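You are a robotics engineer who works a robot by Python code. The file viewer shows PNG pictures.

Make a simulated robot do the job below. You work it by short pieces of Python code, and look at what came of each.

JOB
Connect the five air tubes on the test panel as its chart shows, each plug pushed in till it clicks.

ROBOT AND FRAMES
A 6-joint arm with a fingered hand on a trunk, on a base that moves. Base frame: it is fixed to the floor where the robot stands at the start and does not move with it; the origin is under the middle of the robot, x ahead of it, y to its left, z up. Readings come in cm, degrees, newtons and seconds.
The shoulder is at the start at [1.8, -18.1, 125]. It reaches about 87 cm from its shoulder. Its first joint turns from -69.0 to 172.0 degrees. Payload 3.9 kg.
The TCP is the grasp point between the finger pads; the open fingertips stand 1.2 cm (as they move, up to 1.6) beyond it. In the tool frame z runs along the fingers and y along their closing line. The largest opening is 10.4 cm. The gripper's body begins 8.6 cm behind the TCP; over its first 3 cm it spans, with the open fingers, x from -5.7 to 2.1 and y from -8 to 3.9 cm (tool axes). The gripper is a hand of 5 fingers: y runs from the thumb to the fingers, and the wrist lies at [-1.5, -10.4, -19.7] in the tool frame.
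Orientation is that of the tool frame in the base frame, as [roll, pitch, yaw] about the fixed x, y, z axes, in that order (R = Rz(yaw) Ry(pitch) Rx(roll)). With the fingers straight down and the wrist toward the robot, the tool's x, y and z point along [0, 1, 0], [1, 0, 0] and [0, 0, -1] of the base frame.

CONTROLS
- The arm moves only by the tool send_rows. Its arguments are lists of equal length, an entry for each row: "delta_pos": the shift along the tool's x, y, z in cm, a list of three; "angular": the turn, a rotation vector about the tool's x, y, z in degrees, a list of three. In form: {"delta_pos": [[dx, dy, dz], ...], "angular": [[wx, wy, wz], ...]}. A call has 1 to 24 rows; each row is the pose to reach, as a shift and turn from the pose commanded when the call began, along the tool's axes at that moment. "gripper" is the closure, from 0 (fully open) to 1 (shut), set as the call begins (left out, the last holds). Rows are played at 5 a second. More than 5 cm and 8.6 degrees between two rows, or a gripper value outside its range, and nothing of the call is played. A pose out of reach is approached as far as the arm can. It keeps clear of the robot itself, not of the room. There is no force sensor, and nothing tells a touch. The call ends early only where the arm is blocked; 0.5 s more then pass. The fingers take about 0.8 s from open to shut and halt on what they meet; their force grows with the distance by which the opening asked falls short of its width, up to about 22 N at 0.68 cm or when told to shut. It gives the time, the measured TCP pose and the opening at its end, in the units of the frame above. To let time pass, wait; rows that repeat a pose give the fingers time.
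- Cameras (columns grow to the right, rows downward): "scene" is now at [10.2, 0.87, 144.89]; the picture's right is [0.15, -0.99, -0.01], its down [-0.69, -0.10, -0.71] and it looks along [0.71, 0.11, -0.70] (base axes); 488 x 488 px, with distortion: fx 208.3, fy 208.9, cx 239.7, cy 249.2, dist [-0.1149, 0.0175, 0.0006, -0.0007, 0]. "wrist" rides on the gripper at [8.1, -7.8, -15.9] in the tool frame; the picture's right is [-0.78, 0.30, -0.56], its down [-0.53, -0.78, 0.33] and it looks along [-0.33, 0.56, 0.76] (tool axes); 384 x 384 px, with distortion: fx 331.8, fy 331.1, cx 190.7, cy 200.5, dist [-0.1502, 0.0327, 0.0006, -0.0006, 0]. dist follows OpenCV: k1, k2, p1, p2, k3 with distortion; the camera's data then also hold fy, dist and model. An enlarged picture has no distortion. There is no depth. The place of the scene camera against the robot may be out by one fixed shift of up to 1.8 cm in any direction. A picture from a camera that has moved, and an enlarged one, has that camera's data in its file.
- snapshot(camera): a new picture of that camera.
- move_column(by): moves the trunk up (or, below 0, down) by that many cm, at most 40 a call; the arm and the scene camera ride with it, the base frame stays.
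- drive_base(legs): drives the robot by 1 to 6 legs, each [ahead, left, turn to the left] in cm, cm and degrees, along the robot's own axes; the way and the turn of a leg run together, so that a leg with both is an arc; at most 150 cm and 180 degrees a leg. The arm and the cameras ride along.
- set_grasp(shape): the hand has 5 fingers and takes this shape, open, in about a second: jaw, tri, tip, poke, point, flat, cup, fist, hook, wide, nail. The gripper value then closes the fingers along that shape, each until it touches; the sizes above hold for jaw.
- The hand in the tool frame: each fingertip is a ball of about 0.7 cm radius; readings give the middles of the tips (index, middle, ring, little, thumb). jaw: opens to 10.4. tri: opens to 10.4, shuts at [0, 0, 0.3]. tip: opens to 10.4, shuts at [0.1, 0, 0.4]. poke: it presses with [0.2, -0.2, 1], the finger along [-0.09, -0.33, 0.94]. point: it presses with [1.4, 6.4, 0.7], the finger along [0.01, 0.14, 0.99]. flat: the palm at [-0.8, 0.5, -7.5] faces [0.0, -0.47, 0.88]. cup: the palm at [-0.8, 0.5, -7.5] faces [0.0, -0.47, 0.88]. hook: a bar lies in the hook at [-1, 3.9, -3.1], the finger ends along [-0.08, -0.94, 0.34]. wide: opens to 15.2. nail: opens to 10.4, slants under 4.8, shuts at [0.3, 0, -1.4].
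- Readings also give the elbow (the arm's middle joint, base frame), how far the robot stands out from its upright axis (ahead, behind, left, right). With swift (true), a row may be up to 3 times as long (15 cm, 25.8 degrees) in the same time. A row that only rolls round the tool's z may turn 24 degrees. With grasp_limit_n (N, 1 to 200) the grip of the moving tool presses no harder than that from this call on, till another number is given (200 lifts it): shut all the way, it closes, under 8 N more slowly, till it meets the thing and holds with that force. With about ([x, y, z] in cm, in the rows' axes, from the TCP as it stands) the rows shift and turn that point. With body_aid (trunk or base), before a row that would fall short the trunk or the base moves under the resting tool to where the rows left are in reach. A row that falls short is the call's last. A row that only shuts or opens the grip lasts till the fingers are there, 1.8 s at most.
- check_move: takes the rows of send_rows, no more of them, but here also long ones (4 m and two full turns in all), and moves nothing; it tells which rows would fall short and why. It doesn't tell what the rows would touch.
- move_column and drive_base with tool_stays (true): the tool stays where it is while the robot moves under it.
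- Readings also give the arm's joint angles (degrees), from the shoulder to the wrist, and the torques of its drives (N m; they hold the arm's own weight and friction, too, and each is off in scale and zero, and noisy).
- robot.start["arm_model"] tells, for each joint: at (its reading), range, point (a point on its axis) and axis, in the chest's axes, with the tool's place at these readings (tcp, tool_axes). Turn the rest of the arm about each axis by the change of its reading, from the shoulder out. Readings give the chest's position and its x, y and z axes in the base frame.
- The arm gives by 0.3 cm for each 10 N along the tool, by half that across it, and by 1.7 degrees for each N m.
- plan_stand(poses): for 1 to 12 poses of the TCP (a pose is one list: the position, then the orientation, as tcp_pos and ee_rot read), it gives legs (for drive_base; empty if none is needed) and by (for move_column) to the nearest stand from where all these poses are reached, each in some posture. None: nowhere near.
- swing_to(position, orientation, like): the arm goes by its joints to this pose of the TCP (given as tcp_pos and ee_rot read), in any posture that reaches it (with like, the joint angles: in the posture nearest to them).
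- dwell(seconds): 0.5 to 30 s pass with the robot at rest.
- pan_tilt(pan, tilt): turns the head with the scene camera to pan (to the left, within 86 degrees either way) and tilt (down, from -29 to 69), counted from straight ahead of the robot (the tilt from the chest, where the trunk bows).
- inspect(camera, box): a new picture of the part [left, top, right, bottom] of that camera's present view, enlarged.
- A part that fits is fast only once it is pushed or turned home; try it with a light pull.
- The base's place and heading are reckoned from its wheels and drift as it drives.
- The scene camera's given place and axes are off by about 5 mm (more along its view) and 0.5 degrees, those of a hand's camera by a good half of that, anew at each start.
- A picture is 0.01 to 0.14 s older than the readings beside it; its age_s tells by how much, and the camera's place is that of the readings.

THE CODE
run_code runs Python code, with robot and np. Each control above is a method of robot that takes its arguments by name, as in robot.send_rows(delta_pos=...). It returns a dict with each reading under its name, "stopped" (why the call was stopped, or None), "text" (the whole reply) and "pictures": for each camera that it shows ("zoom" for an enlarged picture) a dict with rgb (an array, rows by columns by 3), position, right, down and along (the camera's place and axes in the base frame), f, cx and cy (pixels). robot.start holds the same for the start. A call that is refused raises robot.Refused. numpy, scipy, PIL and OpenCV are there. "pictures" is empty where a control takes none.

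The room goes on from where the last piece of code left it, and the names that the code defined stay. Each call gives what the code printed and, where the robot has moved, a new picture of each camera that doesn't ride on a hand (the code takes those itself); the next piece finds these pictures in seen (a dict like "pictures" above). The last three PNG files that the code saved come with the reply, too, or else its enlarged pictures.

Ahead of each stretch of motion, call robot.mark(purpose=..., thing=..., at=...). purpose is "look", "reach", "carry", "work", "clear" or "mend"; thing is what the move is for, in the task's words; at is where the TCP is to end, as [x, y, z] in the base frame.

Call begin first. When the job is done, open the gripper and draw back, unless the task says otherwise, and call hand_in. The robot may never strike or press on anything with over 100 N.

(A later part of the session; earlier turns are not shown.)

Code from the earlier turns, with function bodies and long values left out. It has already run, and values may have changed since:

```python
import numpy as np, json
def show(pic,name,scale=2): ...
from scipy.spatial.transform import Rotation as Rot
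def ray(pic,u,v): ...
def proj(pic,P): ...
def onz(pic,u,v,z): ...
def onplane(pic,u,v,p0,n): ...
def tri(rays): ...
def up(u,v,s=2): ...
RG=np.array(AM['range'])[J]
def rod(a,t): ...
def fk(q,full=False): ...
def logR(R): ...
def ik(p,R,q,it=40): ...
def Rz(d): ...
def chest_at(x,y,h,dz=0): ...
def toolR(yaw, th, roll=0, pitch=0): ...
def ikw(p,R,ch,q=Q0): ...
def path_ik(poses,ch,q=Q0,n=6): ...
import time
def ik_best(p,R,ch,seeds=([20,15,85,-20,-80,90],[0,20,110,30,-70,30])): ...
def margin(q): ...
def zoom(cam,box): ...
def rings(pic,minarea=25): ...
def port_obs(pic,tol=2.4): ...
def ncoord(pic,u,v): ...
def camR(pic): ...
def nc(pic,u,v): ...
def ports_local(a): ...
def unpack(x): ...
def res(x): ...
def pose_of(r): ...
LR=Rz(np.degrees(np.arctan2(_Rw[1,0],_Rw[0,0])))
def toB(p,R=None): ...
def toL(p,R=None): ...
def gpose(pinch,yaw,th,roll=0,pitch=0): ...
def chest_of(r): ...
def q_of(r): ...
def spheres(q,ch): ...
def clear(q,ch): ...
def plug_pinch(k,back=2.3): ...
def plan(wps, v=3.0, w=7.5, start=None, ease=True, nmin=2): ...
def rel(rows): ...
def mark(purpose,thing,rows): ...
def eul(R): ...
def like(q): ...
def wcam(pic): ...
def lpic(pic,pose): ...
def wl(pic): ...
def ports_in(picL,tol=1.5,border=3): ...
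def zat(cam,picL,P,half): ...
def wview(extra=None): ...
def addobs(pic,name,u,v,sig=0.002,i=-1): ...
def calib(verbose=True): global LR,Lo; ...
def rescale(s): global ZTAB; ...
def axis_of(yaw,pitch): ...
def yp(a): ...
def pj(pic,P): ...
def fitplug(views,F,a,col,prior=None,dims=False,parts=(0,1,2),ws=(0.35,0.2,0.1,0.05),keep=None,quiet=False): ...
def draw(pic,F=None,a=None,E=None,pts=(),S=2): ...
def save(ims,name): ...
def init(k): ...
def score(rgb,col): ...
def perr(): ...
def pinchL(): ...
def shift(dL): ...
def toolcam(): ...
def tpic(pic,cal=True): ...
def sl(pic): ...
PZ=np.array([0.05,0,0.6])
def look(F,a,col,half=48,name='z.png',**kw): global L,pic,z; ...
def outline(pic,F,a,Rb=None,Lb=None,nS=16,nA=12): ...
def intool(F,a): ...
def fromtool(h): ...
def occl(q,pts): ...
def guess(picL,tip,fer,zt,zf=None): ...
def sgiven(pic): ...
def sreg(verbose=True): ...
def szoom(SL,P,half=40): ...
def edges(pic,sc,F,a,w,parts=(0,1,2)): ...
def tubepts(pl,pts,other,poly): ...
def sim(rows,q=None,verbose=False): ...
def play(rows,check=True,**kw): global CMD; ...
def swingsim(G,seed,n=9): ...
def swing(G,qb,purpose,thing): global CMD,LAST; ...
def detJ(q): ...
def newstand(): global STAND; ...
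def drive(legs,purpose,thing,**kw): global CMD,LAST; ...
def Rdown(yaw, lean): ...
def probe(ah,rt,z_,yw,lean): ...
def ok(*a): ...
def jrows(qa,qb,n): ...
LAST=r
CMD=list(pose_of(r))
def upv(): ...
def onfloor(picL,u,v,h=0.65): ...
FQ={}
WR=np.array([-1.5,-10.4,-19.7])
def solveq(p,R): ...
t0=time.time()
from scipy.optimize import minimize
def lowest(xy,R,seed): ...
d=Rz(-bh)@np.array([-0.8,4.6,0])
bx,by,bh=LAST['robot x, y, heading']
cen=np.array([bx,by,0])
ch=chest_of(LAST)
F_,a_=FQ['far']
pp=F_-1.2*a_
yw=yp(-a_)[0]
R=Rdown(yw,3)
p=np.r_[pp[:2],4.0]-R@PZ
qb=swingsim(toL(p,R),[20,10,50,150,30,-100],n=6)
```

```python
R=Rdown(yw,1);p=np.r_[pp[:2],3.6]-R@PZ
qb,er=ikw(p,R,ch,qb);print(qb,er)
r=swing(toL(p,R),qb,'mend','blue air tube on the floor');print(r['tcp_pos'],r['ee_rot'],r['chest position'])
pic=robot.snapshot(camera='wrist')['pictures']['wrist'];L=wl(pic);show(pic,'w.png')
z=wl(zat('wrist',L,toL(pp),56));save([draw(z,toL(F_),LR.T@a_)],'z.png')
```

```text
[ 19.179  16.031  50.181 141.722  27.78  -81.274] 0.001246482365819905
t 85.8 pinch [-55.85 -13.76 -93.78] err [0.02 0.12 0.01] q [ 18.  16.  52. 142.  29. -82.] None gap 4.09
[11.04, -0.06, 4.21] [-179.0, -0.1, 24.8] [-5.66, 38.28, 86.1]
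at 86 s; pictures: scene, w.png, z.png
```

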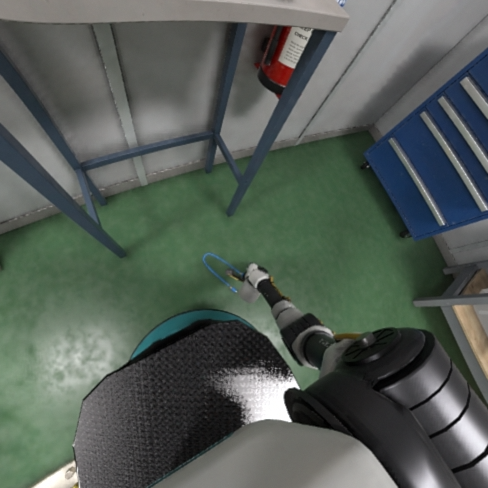

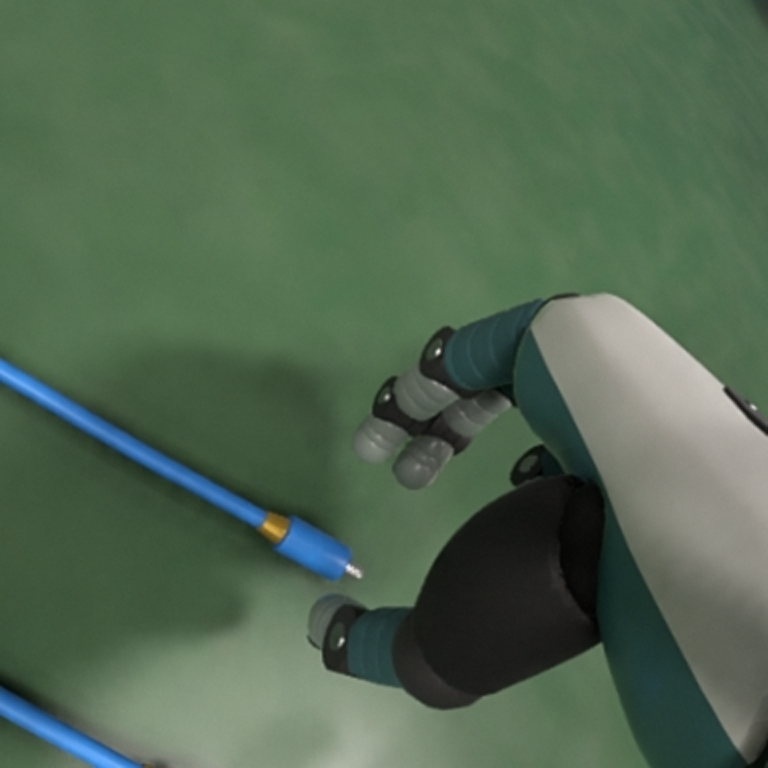

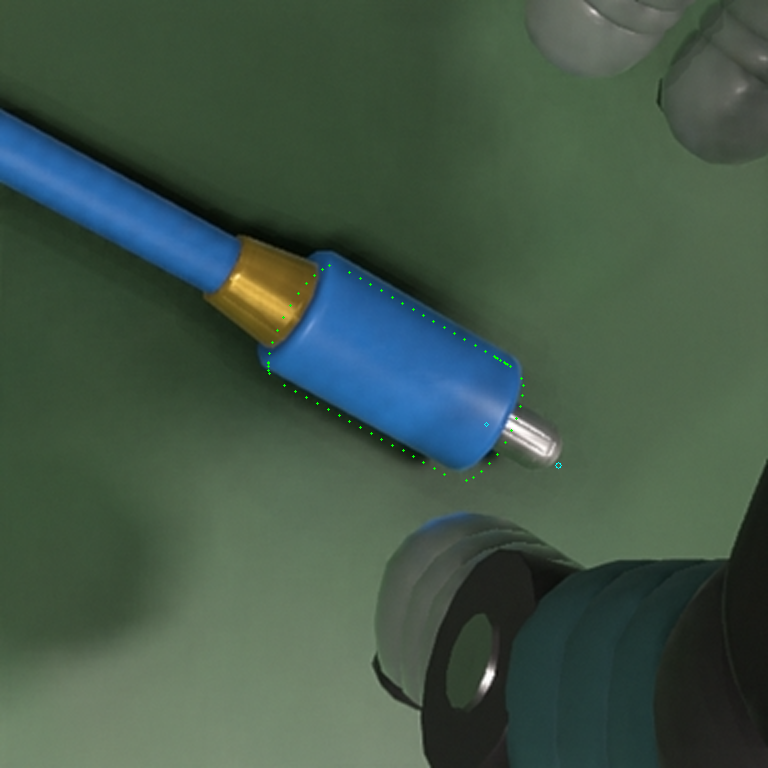

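```python
FULL=dict(parts=(0,1,2,3),keep=lambda vi,q:q[0]!=3 or q[1] in(0,11))
Fl,al=fitplug([z],toL(F_),LR.T@a_,'b',**FULL);F_,a_=toB(Fl),LR@al;print(F_,yp(a_))
pp=F_-1.17*a_;yw=yp(-a_)[0];R=Rdown(yw,0);e=LR@perr()
PZ=np.array([-0.03,0,0.6])
rows=[(np.r_[(pp-e)[:2],zz_]-R@PZ,R) for zz_ in (2.8,1.9,1.2,0.8,0.6)]
print(robot.check_move(**rel(rows))['text'])
```

```text
fit F [-56.73 -14.31 -96.87] yaw,pitch [-150.9    0.1] [] sd [0.02 0.03 0.06 0.61 1.58] n [46] rms 0.29
[10.166 -0.507  0.519] [-155.188    0.04 ]
every row is in reach
fingertips at the last pose, as now bent (base frame): [[13.1, -2.3, 0.8], [11.6, -3.0, 0.8], [8.7, -0.5, 6.7], [7.6, -0.9, 7.3], [10.0, 2.5, 0.9]]
at 86 s; pictures: scene
```

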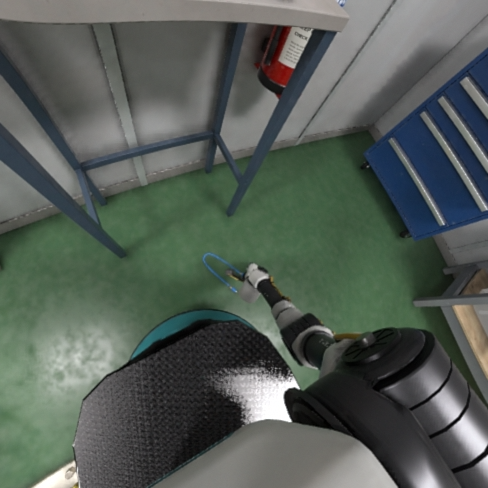

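```python
mark('mend','blue air tube on the floor',rows)
r=play(rows,check=False,gripper=0.74);print(r['fingertips'],r['tcp_pos'],r['joint torques'])
Fl,al=look(Fl,al,'b',half=56,**FULL);print(toB(Fl))
```

```text
t 87.2 pinch [-55.63 -14.09 -96.83] err [ 0.11 -0.23 -0.04] [ 0.3  0.  -0. ] gap 2.56 q [ 33.  12.  25. 112.  22. -55.] stopped None
[[0.78, 2.0, 0.38], [-0.94, 2.0, 0.4], [-2.48, -0.73, -5.47], [-3.65, -0.84, -6.24], [0.0, -2.28, 0.37]] [11.31, -0.36, 1.16] [3.0, 2.54, -1.55, 0.84, -0.22, 0.23, -0.24]
fit F [-56.74 -14.29 -96.74] yaw,pitch [-151.3    1.1] [] sd [0.01 0.03 0.04 0.58 1.3 ] n [46] rms 0.23
in tool: F [-1.07 -0.37 -0.09] a [-1.    -0.007 -0.021] pinch to axis [ 0.   -0.36 -0.07] behind front 1.08
[10.154 -0.485  0.648]
at 87 s; pictures: scene, z.png
```

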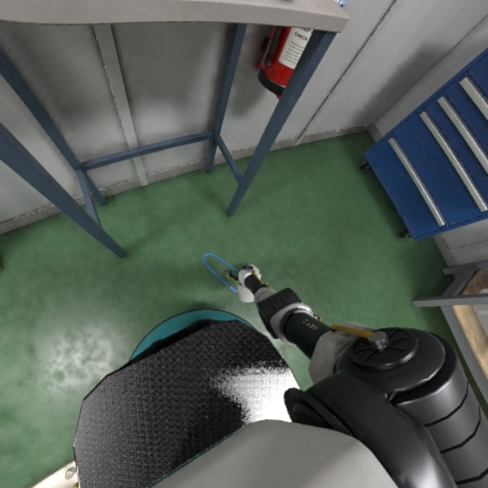

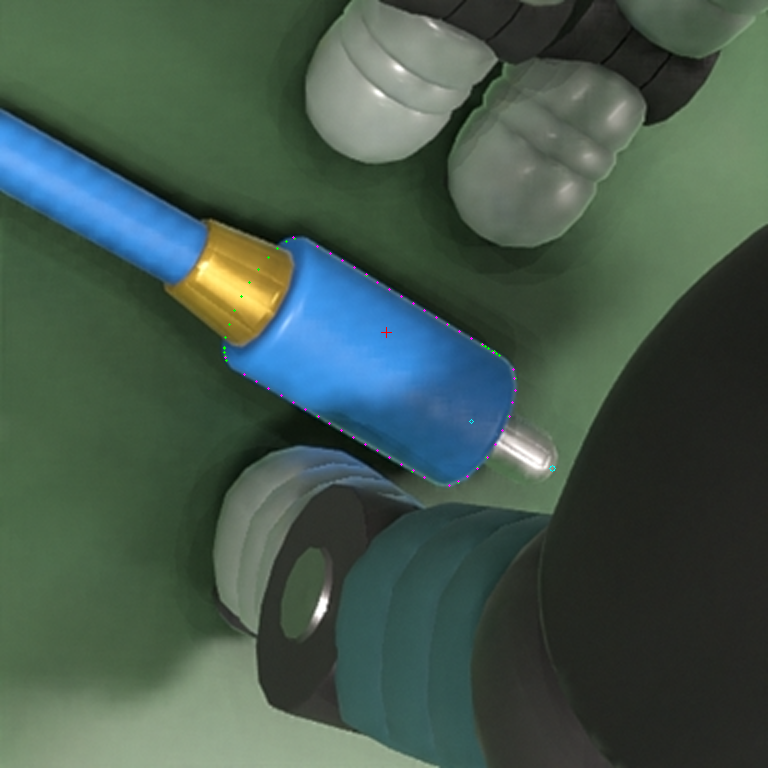

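```python
def tshift(d): return (CMD[0]+CMD[1]@np.array(d,float),CMD[1].copy())
r=play([tshift([0,-0.28,0.15])]*3,gripper=1.0,grasp_limit_n=7);print(r['fingertips'],r['tcp_pos'])
zA=zoom('wrist',[140,218,236,314])
r=play([tshift([0,0,-d]) for d in (0.6,1.4,2.2,3.0)],check=False);print(r['fingertips'],r['tcp_pos'])
zB=zoom('wrist',[140,218,236,314]);save([draw(zA),draw(zB)],'z.png')
```

```text
t 88.3 pinch [-55.57 -14.34 -96.66] err [ 0.3  -0.73  0.28] [-0.8 -0.2 -0.3] gap 0.71 q [ 33.  11.  24. 109.  23. -52.] stopped None
[[1.03, 1.56, 0.69], [-0.88, 1.03, 0.46], [-2.48, -0.73, -5.47], [-3.65, -0.84, -6.24], [-0.07, -1.47, 0.33]] [11.35, -0.61, 1.33]
t 89.7 pinch [-55.89 -13.51 -93.89] err [-0.02  0.1   0.05] [-0.   0.1 -0.3] gap 0.47 q [ 19.  15.  51. 138.  29. -79.] stopped None
[[0.9, 1.02, 0.56], [-0.83, 0.91, 0.32], [-2.42, -0.61, -6.4], [-3.61, -0.65, -6.93], [0.05, -1.3, 0.27]] [11.09, 0.24, 4.1]
at 90 s; pictures: scene, z.png
```

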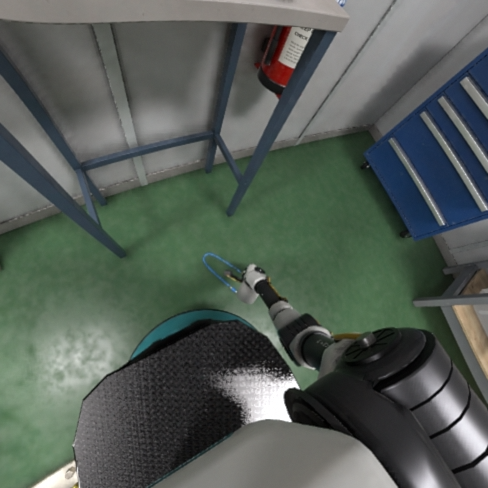

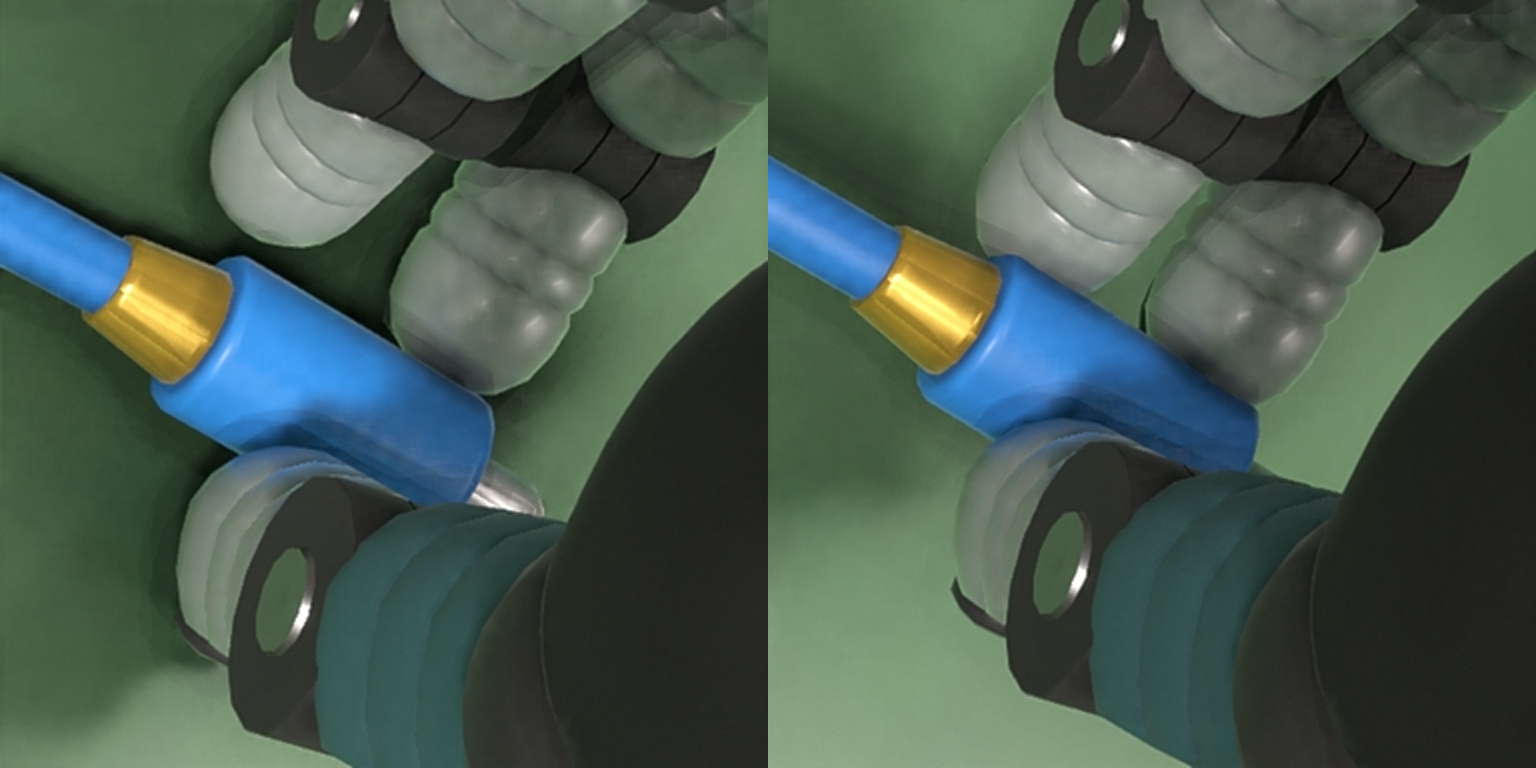

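```python
robot.mark(purpose='mend',thing='blue air tube',at=(np.array(LAST['tcp_pos'])+[0,0,22]).round(1).tolist())
r=robot.move_column(by=22);LAST=r;CMD=list(pose_of(r));print(r['text'])
zC=zoom('wrist',[140,218,236,314]);save([draw(zB),draw(zC)],'z.png')
pic=robot.snapshot(camera='wrist')['pictures']['wrist'];show(pic,'w.png')
show(zoom('scene',[170,240,310,380]),'s.png')
```

```text
clock: 91.1
tcp_pos: [11.1, 0.15, 10.7]
ee_rot: [-179.9, 0.0, 24.9]
finger_gap: 0.48
shape: tri
fingertips: [[0.9, 1.02, 0.56], [-0.95, 0.98, 0.42], [-2.56, -0.34, -6.6], [-3.68, -0.6, -7.0], [0.06, -1.31, 0.3]]
joint angles: [26.3, 11.9, 0.0, 26.3, 118.3, 23.1, -62.2]
joint torques: [4.4, 3.59, -1.69, 2.13, -0.18, 0.19, -0.16]
elbow: [-2.22, 13.04, 61.01]
out of reach, approached as far as the arm can: row 1
trunk travel left (down, up): [-7.0, 38.8]
robot x, y, heading: [-16.58, 39.76, -4.6]
stands out: [34.6, 31.2, 29.0, 42.1]
chest position: [-9.12, 38.39, 94.56]
chest axes: [[0.9216, -0.0748, -0.3809], [0.082, 0.9966, 0.0027], [0.3794, -0.0337, 0.9246]]
head pan, tilt: [-30.1, 47.1]
at 91 s; pictures: scene, z.png, w.png, s.png
```

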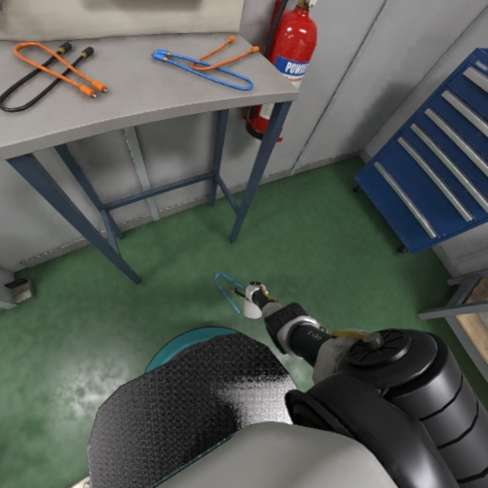

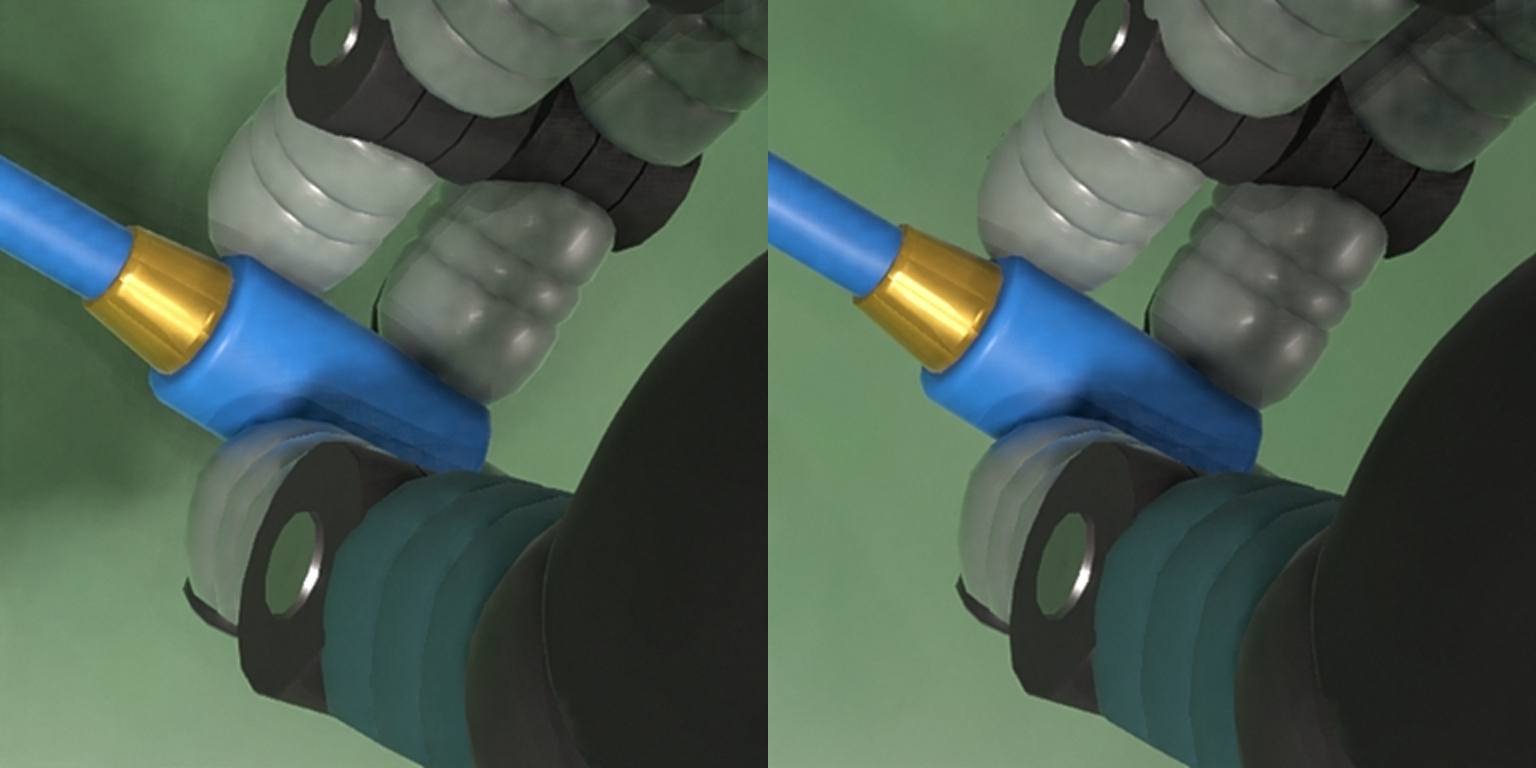

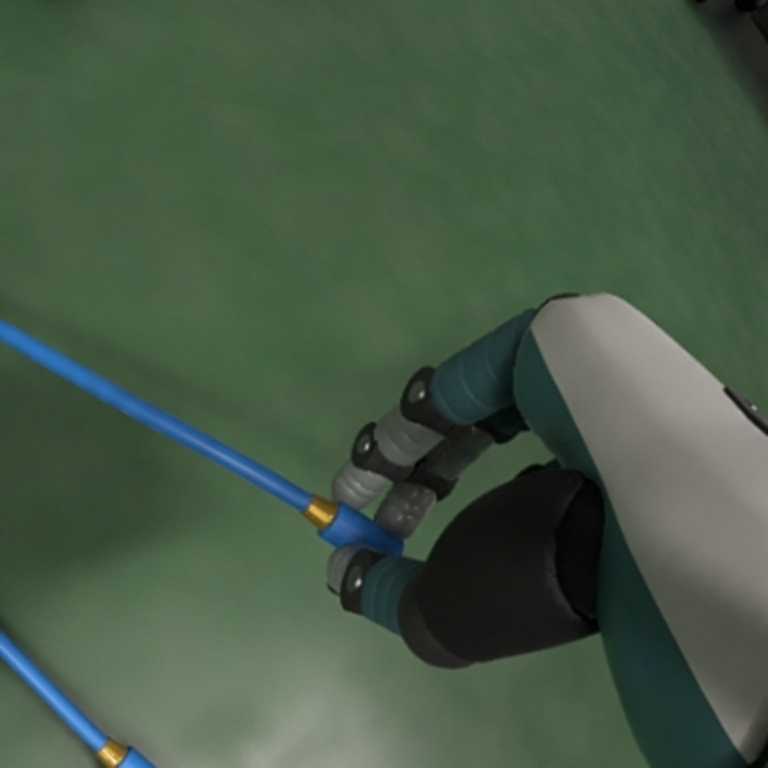

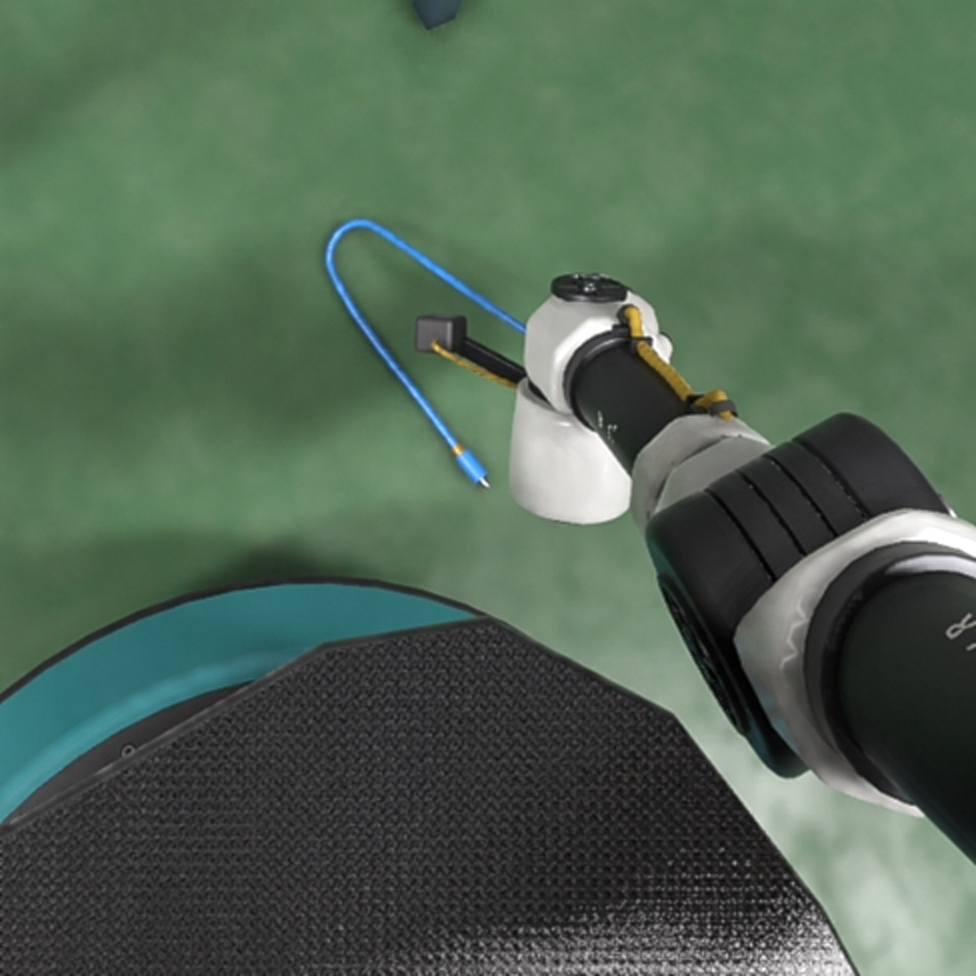

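```python
p,R=pose_of(LAST);ch=chest_of(LAST)
G=toL(np.array([p[0]+1,p[1]+1,38.]),Rdown(2,0))
rows=plan([G],v=3.0);q=sim(rows);print(robot.check_move(**rel(rows))['text'].split('\n')[0])
if sim.ok:
    mark('mend','blue air tube',rows);r=play(rows)
    zD=zoom('wrist',[140,218,236,314]);save([draw(zC),draw(zD)],'z.png');print(r['fingertips'])
    pic=robot.snapshot(camera='wrist')['pictures']['wrist'];show(pic,'w.png')
    show(zoom('scene',[150,210,330,390]),'s.png')
```

```text
rows 11 clear (32.3, 'cam', 'table') margin 0 err 4.35 maxdq 17 q2max 33 q [ -5.  33. 116. 164.  90. -81.] NOT OK
would fall short: row 9, 10, 11 (row 9: joint 4 at its end (1 is at the shoulder); short by 2.8 cm and 2.0 degrees; the last pose is in reach with the trunk moved by -5.0 cm; with body_aid the robot looks for a place from which the rows are in reach)
at 91 s; pictures: scene
```

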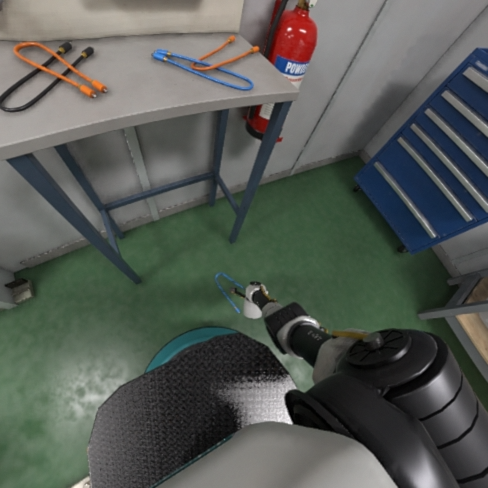

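```python
G=toL(np.array([p[0]+1,p[1]+1,25.]),Rdown(2,0))
rows=plan([G],v=3.0);q=sim(rows)
print(ikw(np.array([p[0]+1,p[1]+1,53.5]),Rdown(2,0),chest_at(bx,by,bh),q))
if sim.ok:
    mark('mend','blue air tube',rows);r=play(rows)
    robot.mark(purpose='mend',thing='blue air tube',at=(np.array(LAST['tcp_pos'])+[0,0,28.5]).round(1).tolist())
    r=robot.move_column(by=28.5);LAST=r;CMD=list(pose_of(r));print(r['text'])
    zD=zoom('wrist',[140,218,236,314]);save([draw(zC),draw(zD)],'z.png')
    pic=robot.snapshot(camera='wrist')['pictures']['wrist'];show(pic,'w.png')
    show(zoom('scene',[150,250,330,430]),'s.png')
```

```text
rows 6 clear (41.7, 'motor', 'table') margin 5 err 0.01 maxdq 17 q2max 19 q [  3.  19.  87. 159.  67. -82.] OK
(array([  1.467,  14.838,  62.9  , 154.717,  60.951, -83.904]), np.float64(0.004844597310035822))
rows 6 clear (41.7, 'motor', 'table') margin 5 err 0.01 maxdq 17 q2max 19 q [  3.  19.  87. 159.  67. -82.] OK
t 92.8 pinch [-54.86 -12.43 -72.7 ] err [0.07 0.09 0.29] [ 0.1  0.  -0.2] gap 0.0 q [  2.  19.  88. 159.  69. -82.] stopped None
clock: 97.1
tcp_pos: [12.18, 1.05, 53.56]
ee_rot: [180.0, 0.1, 1.9]
finger_gap: 0.0
shape: tri
fingertips: [[0.9, 0.3, 0.44], [-0.95, 0.2, 0.29], [-2.47, -0.45, -6.56], [-3.74, -0.52, -7.08], [0.04, -0.42, 0.36]]
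joint angles: [0.7, 14.4, 0.0, 64.8, 154.4, 62.2, -84.1]
joint torques: [5.92, 4.81, -1.21, 5.4, 0.05, -0.06, -0.18]
elbow: [-14.54, 12.9, 92.59]
trunk travel left (down, up): [-35.5, 10.3]
robot x, y, heading: [-16.58, 39.76, -4.6]
stands out: [34.5, 31.2, 29.0, 40.5]
chest position: [-18.69, 39.23, 125.11]
chest axes: [[0.9962, -0.0818, -0.0299], [0.082, 0.9966, 0.0027], [0.0296, -0.0052, 0.9995]]
head pan, tilt: [-30.1, 47.1]
at 97 s; pictures: scene, z.png, w.png, s.png
```

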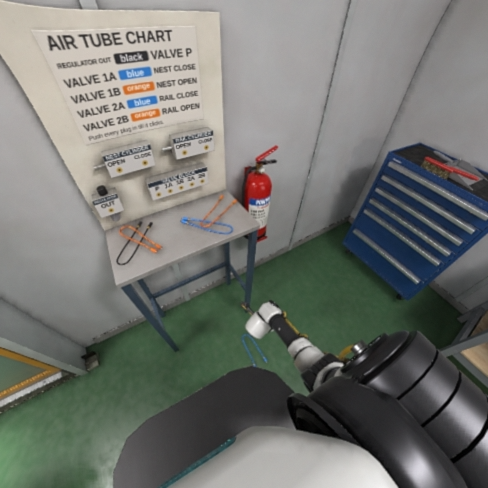

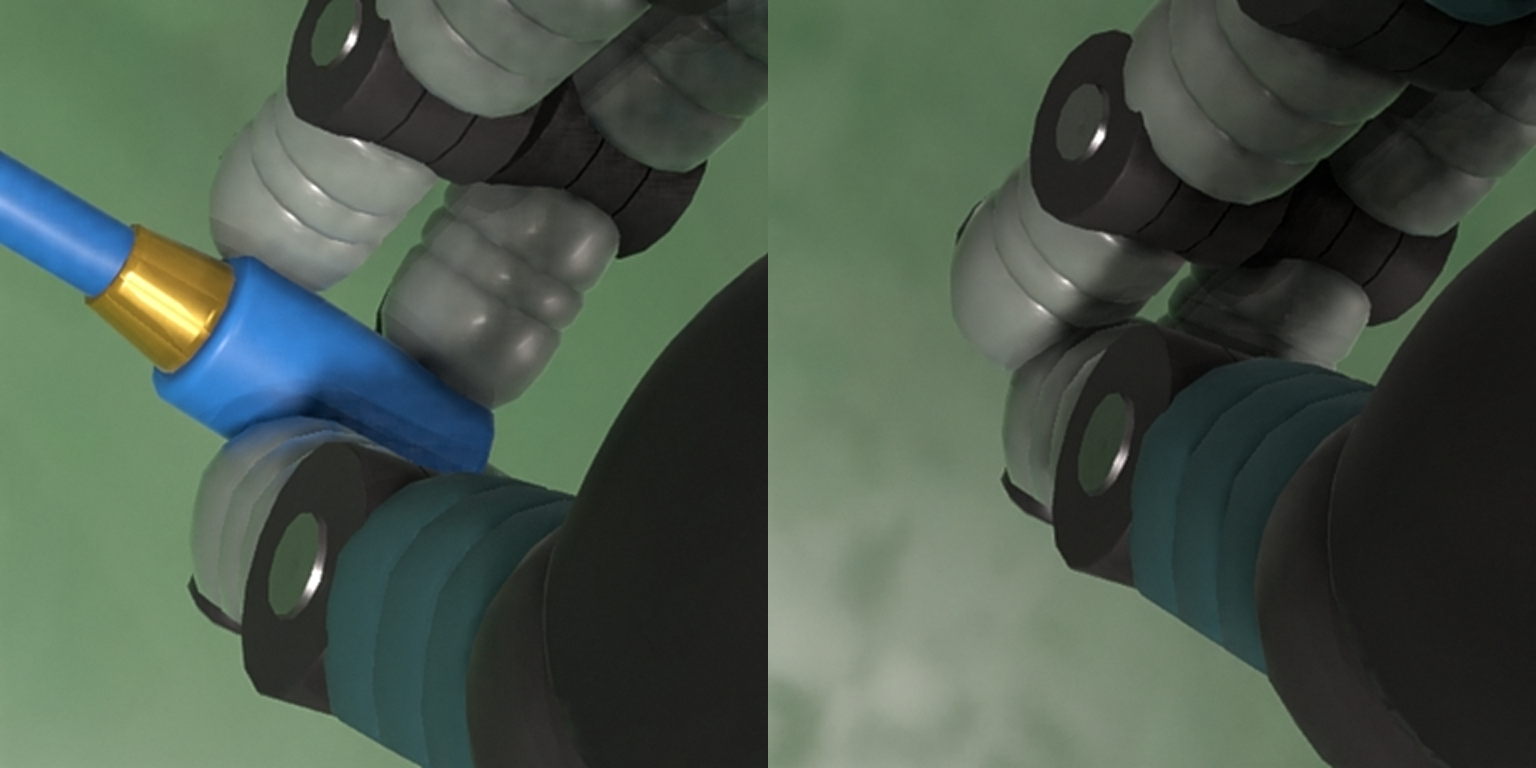

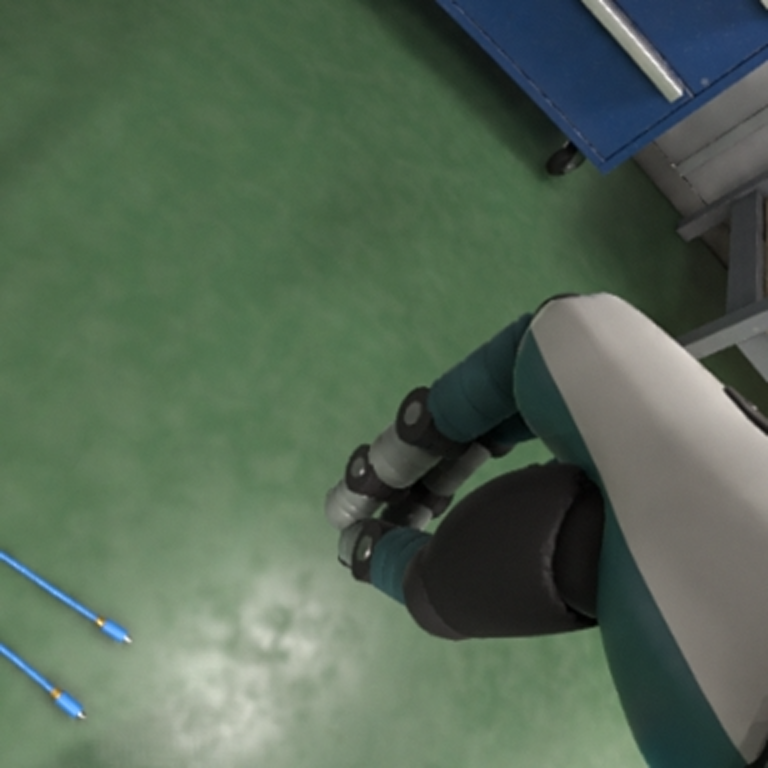

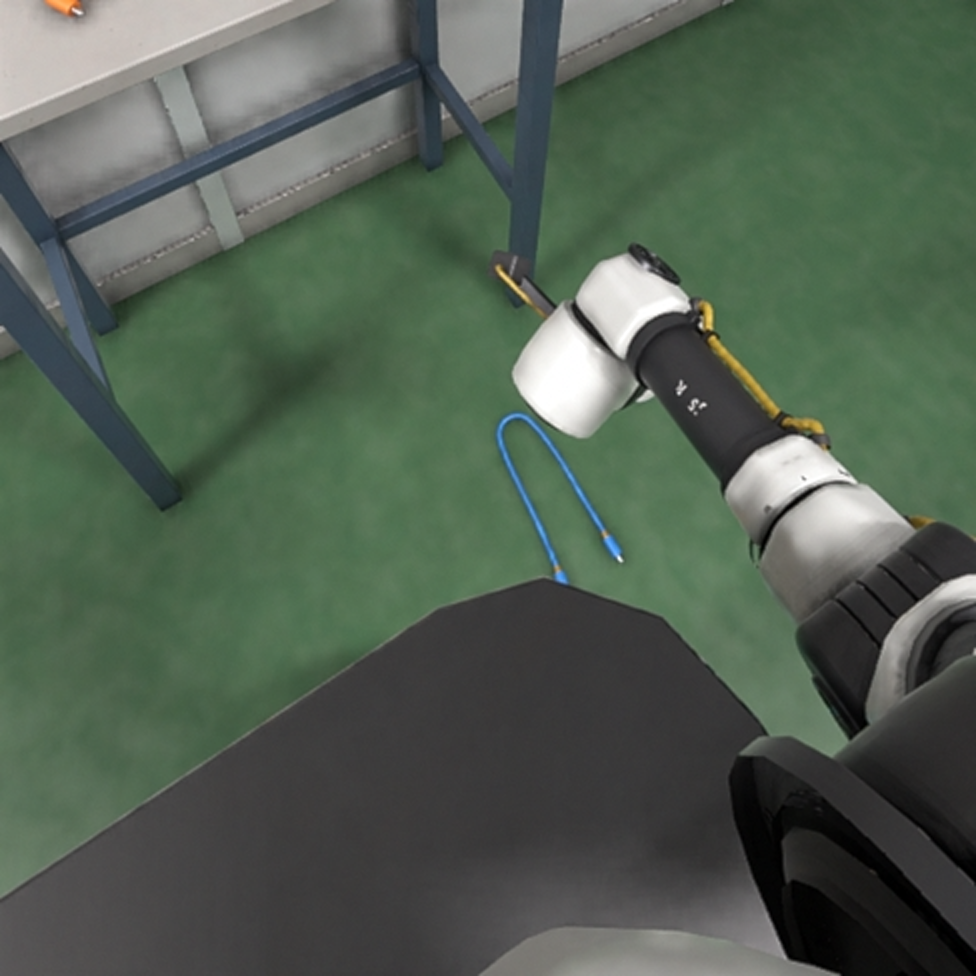

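```python
L=wl(pic);bx,by,bh=LAST['robot x, y, heading'];cen=np.array([bx,by,0])
CHLOW=(ch_low_p,ch_low_R)=(np.array([-5.66,38.28,86.1]),Rot.from_matrix(np.array([[0.8561,-0.069,-0.5121],[0.0819,0.9966,0.0025],[0.5102,-0.0441,0.8589]]).T).as_matrix())
ch=CHLOW
for nm,t,f_ in [('far',(132,641),(102,622)),('near',(86,718),(56,693))]:
    t_=onfloor(L,*up(*t));ff=onfloor(L,*up(*f_));a_=(t_-ff)/np.linalg.norm(t_-ff);F_=t_-0.97*a_
    z=wl(zat('wrist',L,F_-a_,32));F_,a_=fitplug([z],F_,a_,'b',prior=lambda F,a:np.r_[(toB(F)[2]-0.65)/0.05,a[2]/0.02],**FULL);FQ[nm]=(toB(F_),LR@a_)
    F_,a_=FQ[nm];pp=F_-1.17*a_;yw=yp(-a_)[0];R=Rdown(yw,0);z_,q=lowest((pp-R@PZ)[:2],R,[34,10,22,104,22,-46])
    w_=(pp+R@WR-cen)[:2];print(nm,pp,yw,'lowest',z_,q.round(0),np.linalg.norm(w_),np.degrees(np.arctan2(w_[1],w_[0]))-bh)
```

```text
fit F [-60.02 -14.04 -96.75] yaw,pitch [-180.4    0. ] [] sd [0.01 0.01 0.05 0.38 1.  ] n [46] rms 0.35
far [ 8.074 -0.083  0.637] -4.681804394559262 lowest 1.588489248654497 [ 37.  12.  18. 130.  34. -47.] 37.92256646982916 -46.12293292612184
fit F [-60.14  -6.04 -96.74] yaw,pitch [170.6  -0. ] [] sd [0.01 0.01 0.05 0.29 1.  ] n [46] rms 0.22
near [8.52  7.718 0.645] -13.720105186828087 lowest 1.2396167837101046 [ 38.   5.  18. 130.  44. -39.] 33.87542123019061 -34.97847715061538
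at 97 s; pictures: 412_zoom.png, 413_zoom.png
```

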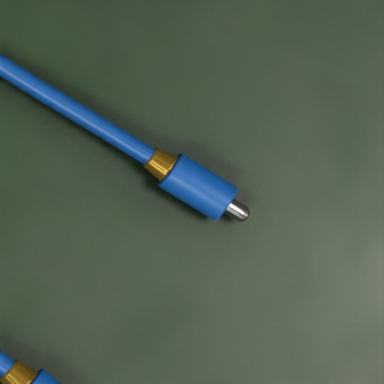

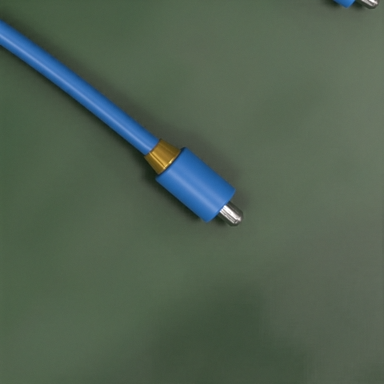

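```python
F_,a_=FQ['far'];pp=F_-1.17*a_;yw=yp(-a_)[0];R=Rdown(yw,1)
rows=plan([toL(np.array([pp[0]+2,pp[1]-1,50.]),R)],v=3.0);sim(rows)
mark('mend','blue air tube on the floor',rows);r=play(rows,gripper=0.72)
robot.mark(purpose='mend',thing='blue air tube on the floor',at=[float(pp[0]),float(pp[1]),1.2])
r=robot.move_column(by=-35.5);LAST=r;CMD=list(pose_of(r));print(r['tcp_pos'],r['trunk travel left (down, up)'],r['joint angles'],r['chest position'])
rows=plan([toL(np.r_[pp[:2],3.2]-R@PZ,R)],v=3.0);sim(rows)
print(robot.check_move(**rel(rows+[(np.r_[pp[:2],0.55]-R@PZ,R)]))['text'].split('\n')[0])
r=play(rows)
Fl,al=look(toL(F_),LR.T@a_,'b',half=56,**FULL);print(toB(Fl),yp(LR@al))
```

```text
rows 3 clear (23.0, 'cam', 'table') margin 10 err 0.00 maxdq 8 q2max 15 q [  7.  15.  46. 154.  54. -76.] OK
t 98.1 pinch [-56.84 -14.79 -47.83] err [-0.08  0.1   0.15] [-0.2 -0.2 -0.1] gap 2.91 q [  5.  15.  50. 154.  56. -76.] stopped None
[10.12, -0.99, 14.76] [0.0, 45.7] [6.5, 22.4, 0.0, 86.3, 163.1, 66.9, -73.5] [-5.74, 38.19, 86.09]
rows 5 clear (47.3, 'cam', 'ext') margin 2 err 0.01 maxdq 12 q2max 21 q [ 23.  14.  46. 147.  44. -63.] OK
every row is in reach
rows 5 clear (47.3, 'cam', 'ext') margin 2 err 0.01 maxdq 12 q2max 21 q [ 23.  14.  46. 147.  44. -63.] OK
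t 104.6 pinch [-58.91 -14.05 -94.11] err [-0.06 -0.01  0.07] [-0.1 -0.2  0.4] gap 2.97 q [ 21.  14.  48. 147.  45. -63.] stopped None
fit F [-60.12 -14.15 -96.88] yaw,pitch [179.4  -0.1] [] sd [0.03 0.02 0.06 0.79 1.89] n [40] rms 0.28
in tool: F [-1.22  0.14  2.76] a [-1.    -0.011 -0.001] pinch to axis [-0.01  0.15  2.76] behind front 1.22
[ 6.795 -0.093  0.501] [175.094  -0.107]
at 105 s; pictures: scene, z.png
```

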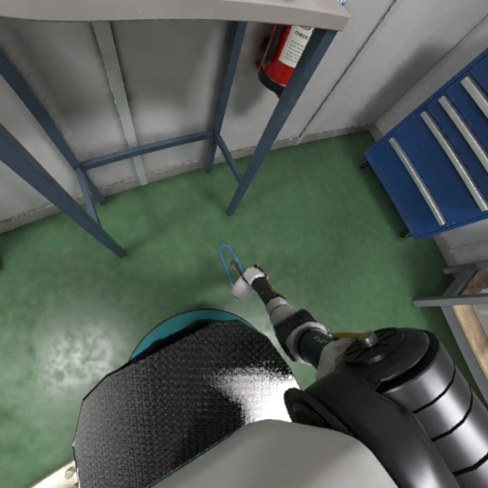

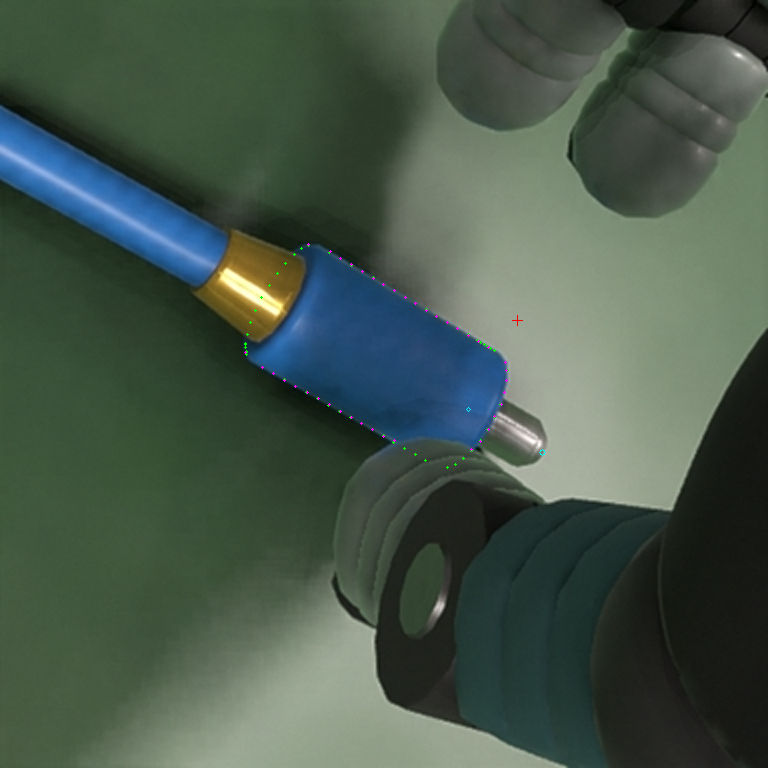

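```python
F_,a_=(toB(Fl)+FQ['far'][0])/2,LR@al;pp=F_-1.17*a_;yw=yp(-a_)[0];R=Rdown(yw,0.5)
rows=[(np.r_[pp[:2],zz_]-R@PZ,R) for zz_ in (2.2,1.3,0.8,0.62)]
r=play(rows,check=False,gripper=0.75);print(r['tcp_pos'],r['fingertips'])
Fl,al=look(toL(F_),LR.T@a_,'b',half=56,name='z0.png',**FULL);h=intool(Fl,al)[0]
BT=[140,218,236,314]
r=play([tshift([h[0]+1.17,h[1],0])]*3,gripper=1.0,grasp_limit_n=7);print(r['fingertips'],r['tcp_pos'])
zA=zoom('wrist',BT)
r=play([tshift([0,0,-d]) for d in (0.5,1.2,2.0)],check=False);print(r['fingertips'],r['tcp_pos'])
zB=zoom('wrist',BT)
r=play([tshift([0,0,-d]) for d in (0.3,0.6,1.0)],check=False,grasp_limit_n=15);print(r['fingertips'],r['tcp_pos'])
zC=zoom('wrist',BT);save([draw(zA),draw(zB),draw(zC)],'z.png')
```

```text
t 105.8 pinch [-58.99 -14.15 -96.71] err [-0.08 -0.05  0.05] [0.  0.1 0.2] gap 2.55 q [ 33.  12.  25. 135.  36. -51.] stopped None
[7.96, -0.19, 1.27] [[0.87, 2.0, 0.4], [-0.77, 1.97, 0.43], [-2.5, -0.77, -5.6], [-3.58, -0.81, -6.25], [-0.01, -2.08, 0.29]]
fit F [-59.99 -14.15 -96.79] yaw,pitch [179.8  -0.1] [] sd [0.02 0.02 0.04 0.6  1.3 ] n [46] rms 0.22
in tool: F [-1.01  0.01  0.08] a [-1.     0.003  0.004] pinch to axis [0.   0.01 0.07] behind front 1.01
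t 106.8 pinch [-58.85 -14.24 -96.7 ] err [-0.11 -0.12  0.06] [-0.3  0.3  0. ] gap 0.62 q [ 34.  12.  24. 134.  36. -51.] stopped None
[[0.86, 1.11, 0.42], [-0.79, 1.09, 0.39], [-2.5, -0.77, -5.6], [-3.58, -0.81, -6.25], [0.0, -1.3, 0.29]] [8.09, -0.28, 1.28]
t 108.0 pinch [-58.85 -14.09 -94.92] err [-0.11  0.04 -0.16] [0.1 0.2 0.2] gap 0.56 q [ 24.  14.  44. 145.  44. -62.] stopped None
[[0.86, 1.11, 0.42], [-0.91, 1.12, 0.41], [-2.48, -0.64, -6.37], [-3.58, -0.51, -6.88], [0.0, -1.14, 0.35]] [8.1, -0.14, 3.06]
t 108.9 pinch [-58.91 -14.17 -93.82] err [-0.18 -0.02 -0.06] [0.1 0.2 0.2] gap 0.42 q [ 21.  14.  50. 148.  46. -64.] stopped None
[[0.77, 1.07, 0.49], [-0.86, 0.98, 0.41], [-2.48, -0.48, -6.57], [-3.78, -0.52, -7.16], [0.03, -1.06, 0.31]] [8.03, -0.21, 4.16]
at 109 s; pictures: scene, z0.png
```

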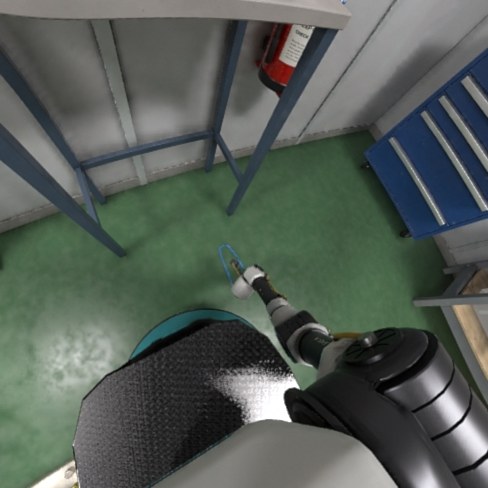

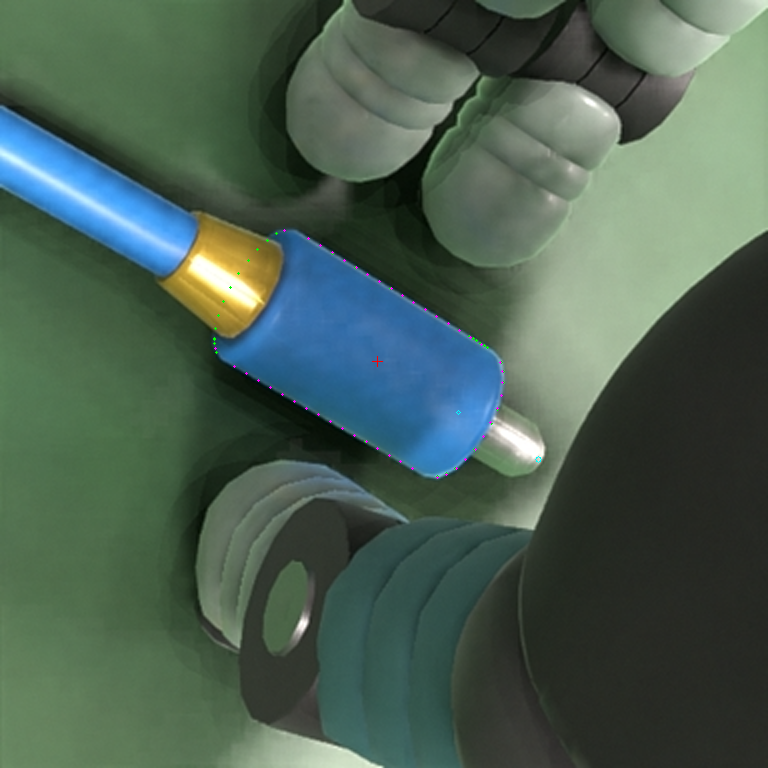

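```python
save([draw(zA),draw(zB)],'z.png');save([draw(zC),draw(zoom('wrist',BT))],'z2.png')
```

```text
at 109 s; pictures: z.png, z2.png
```

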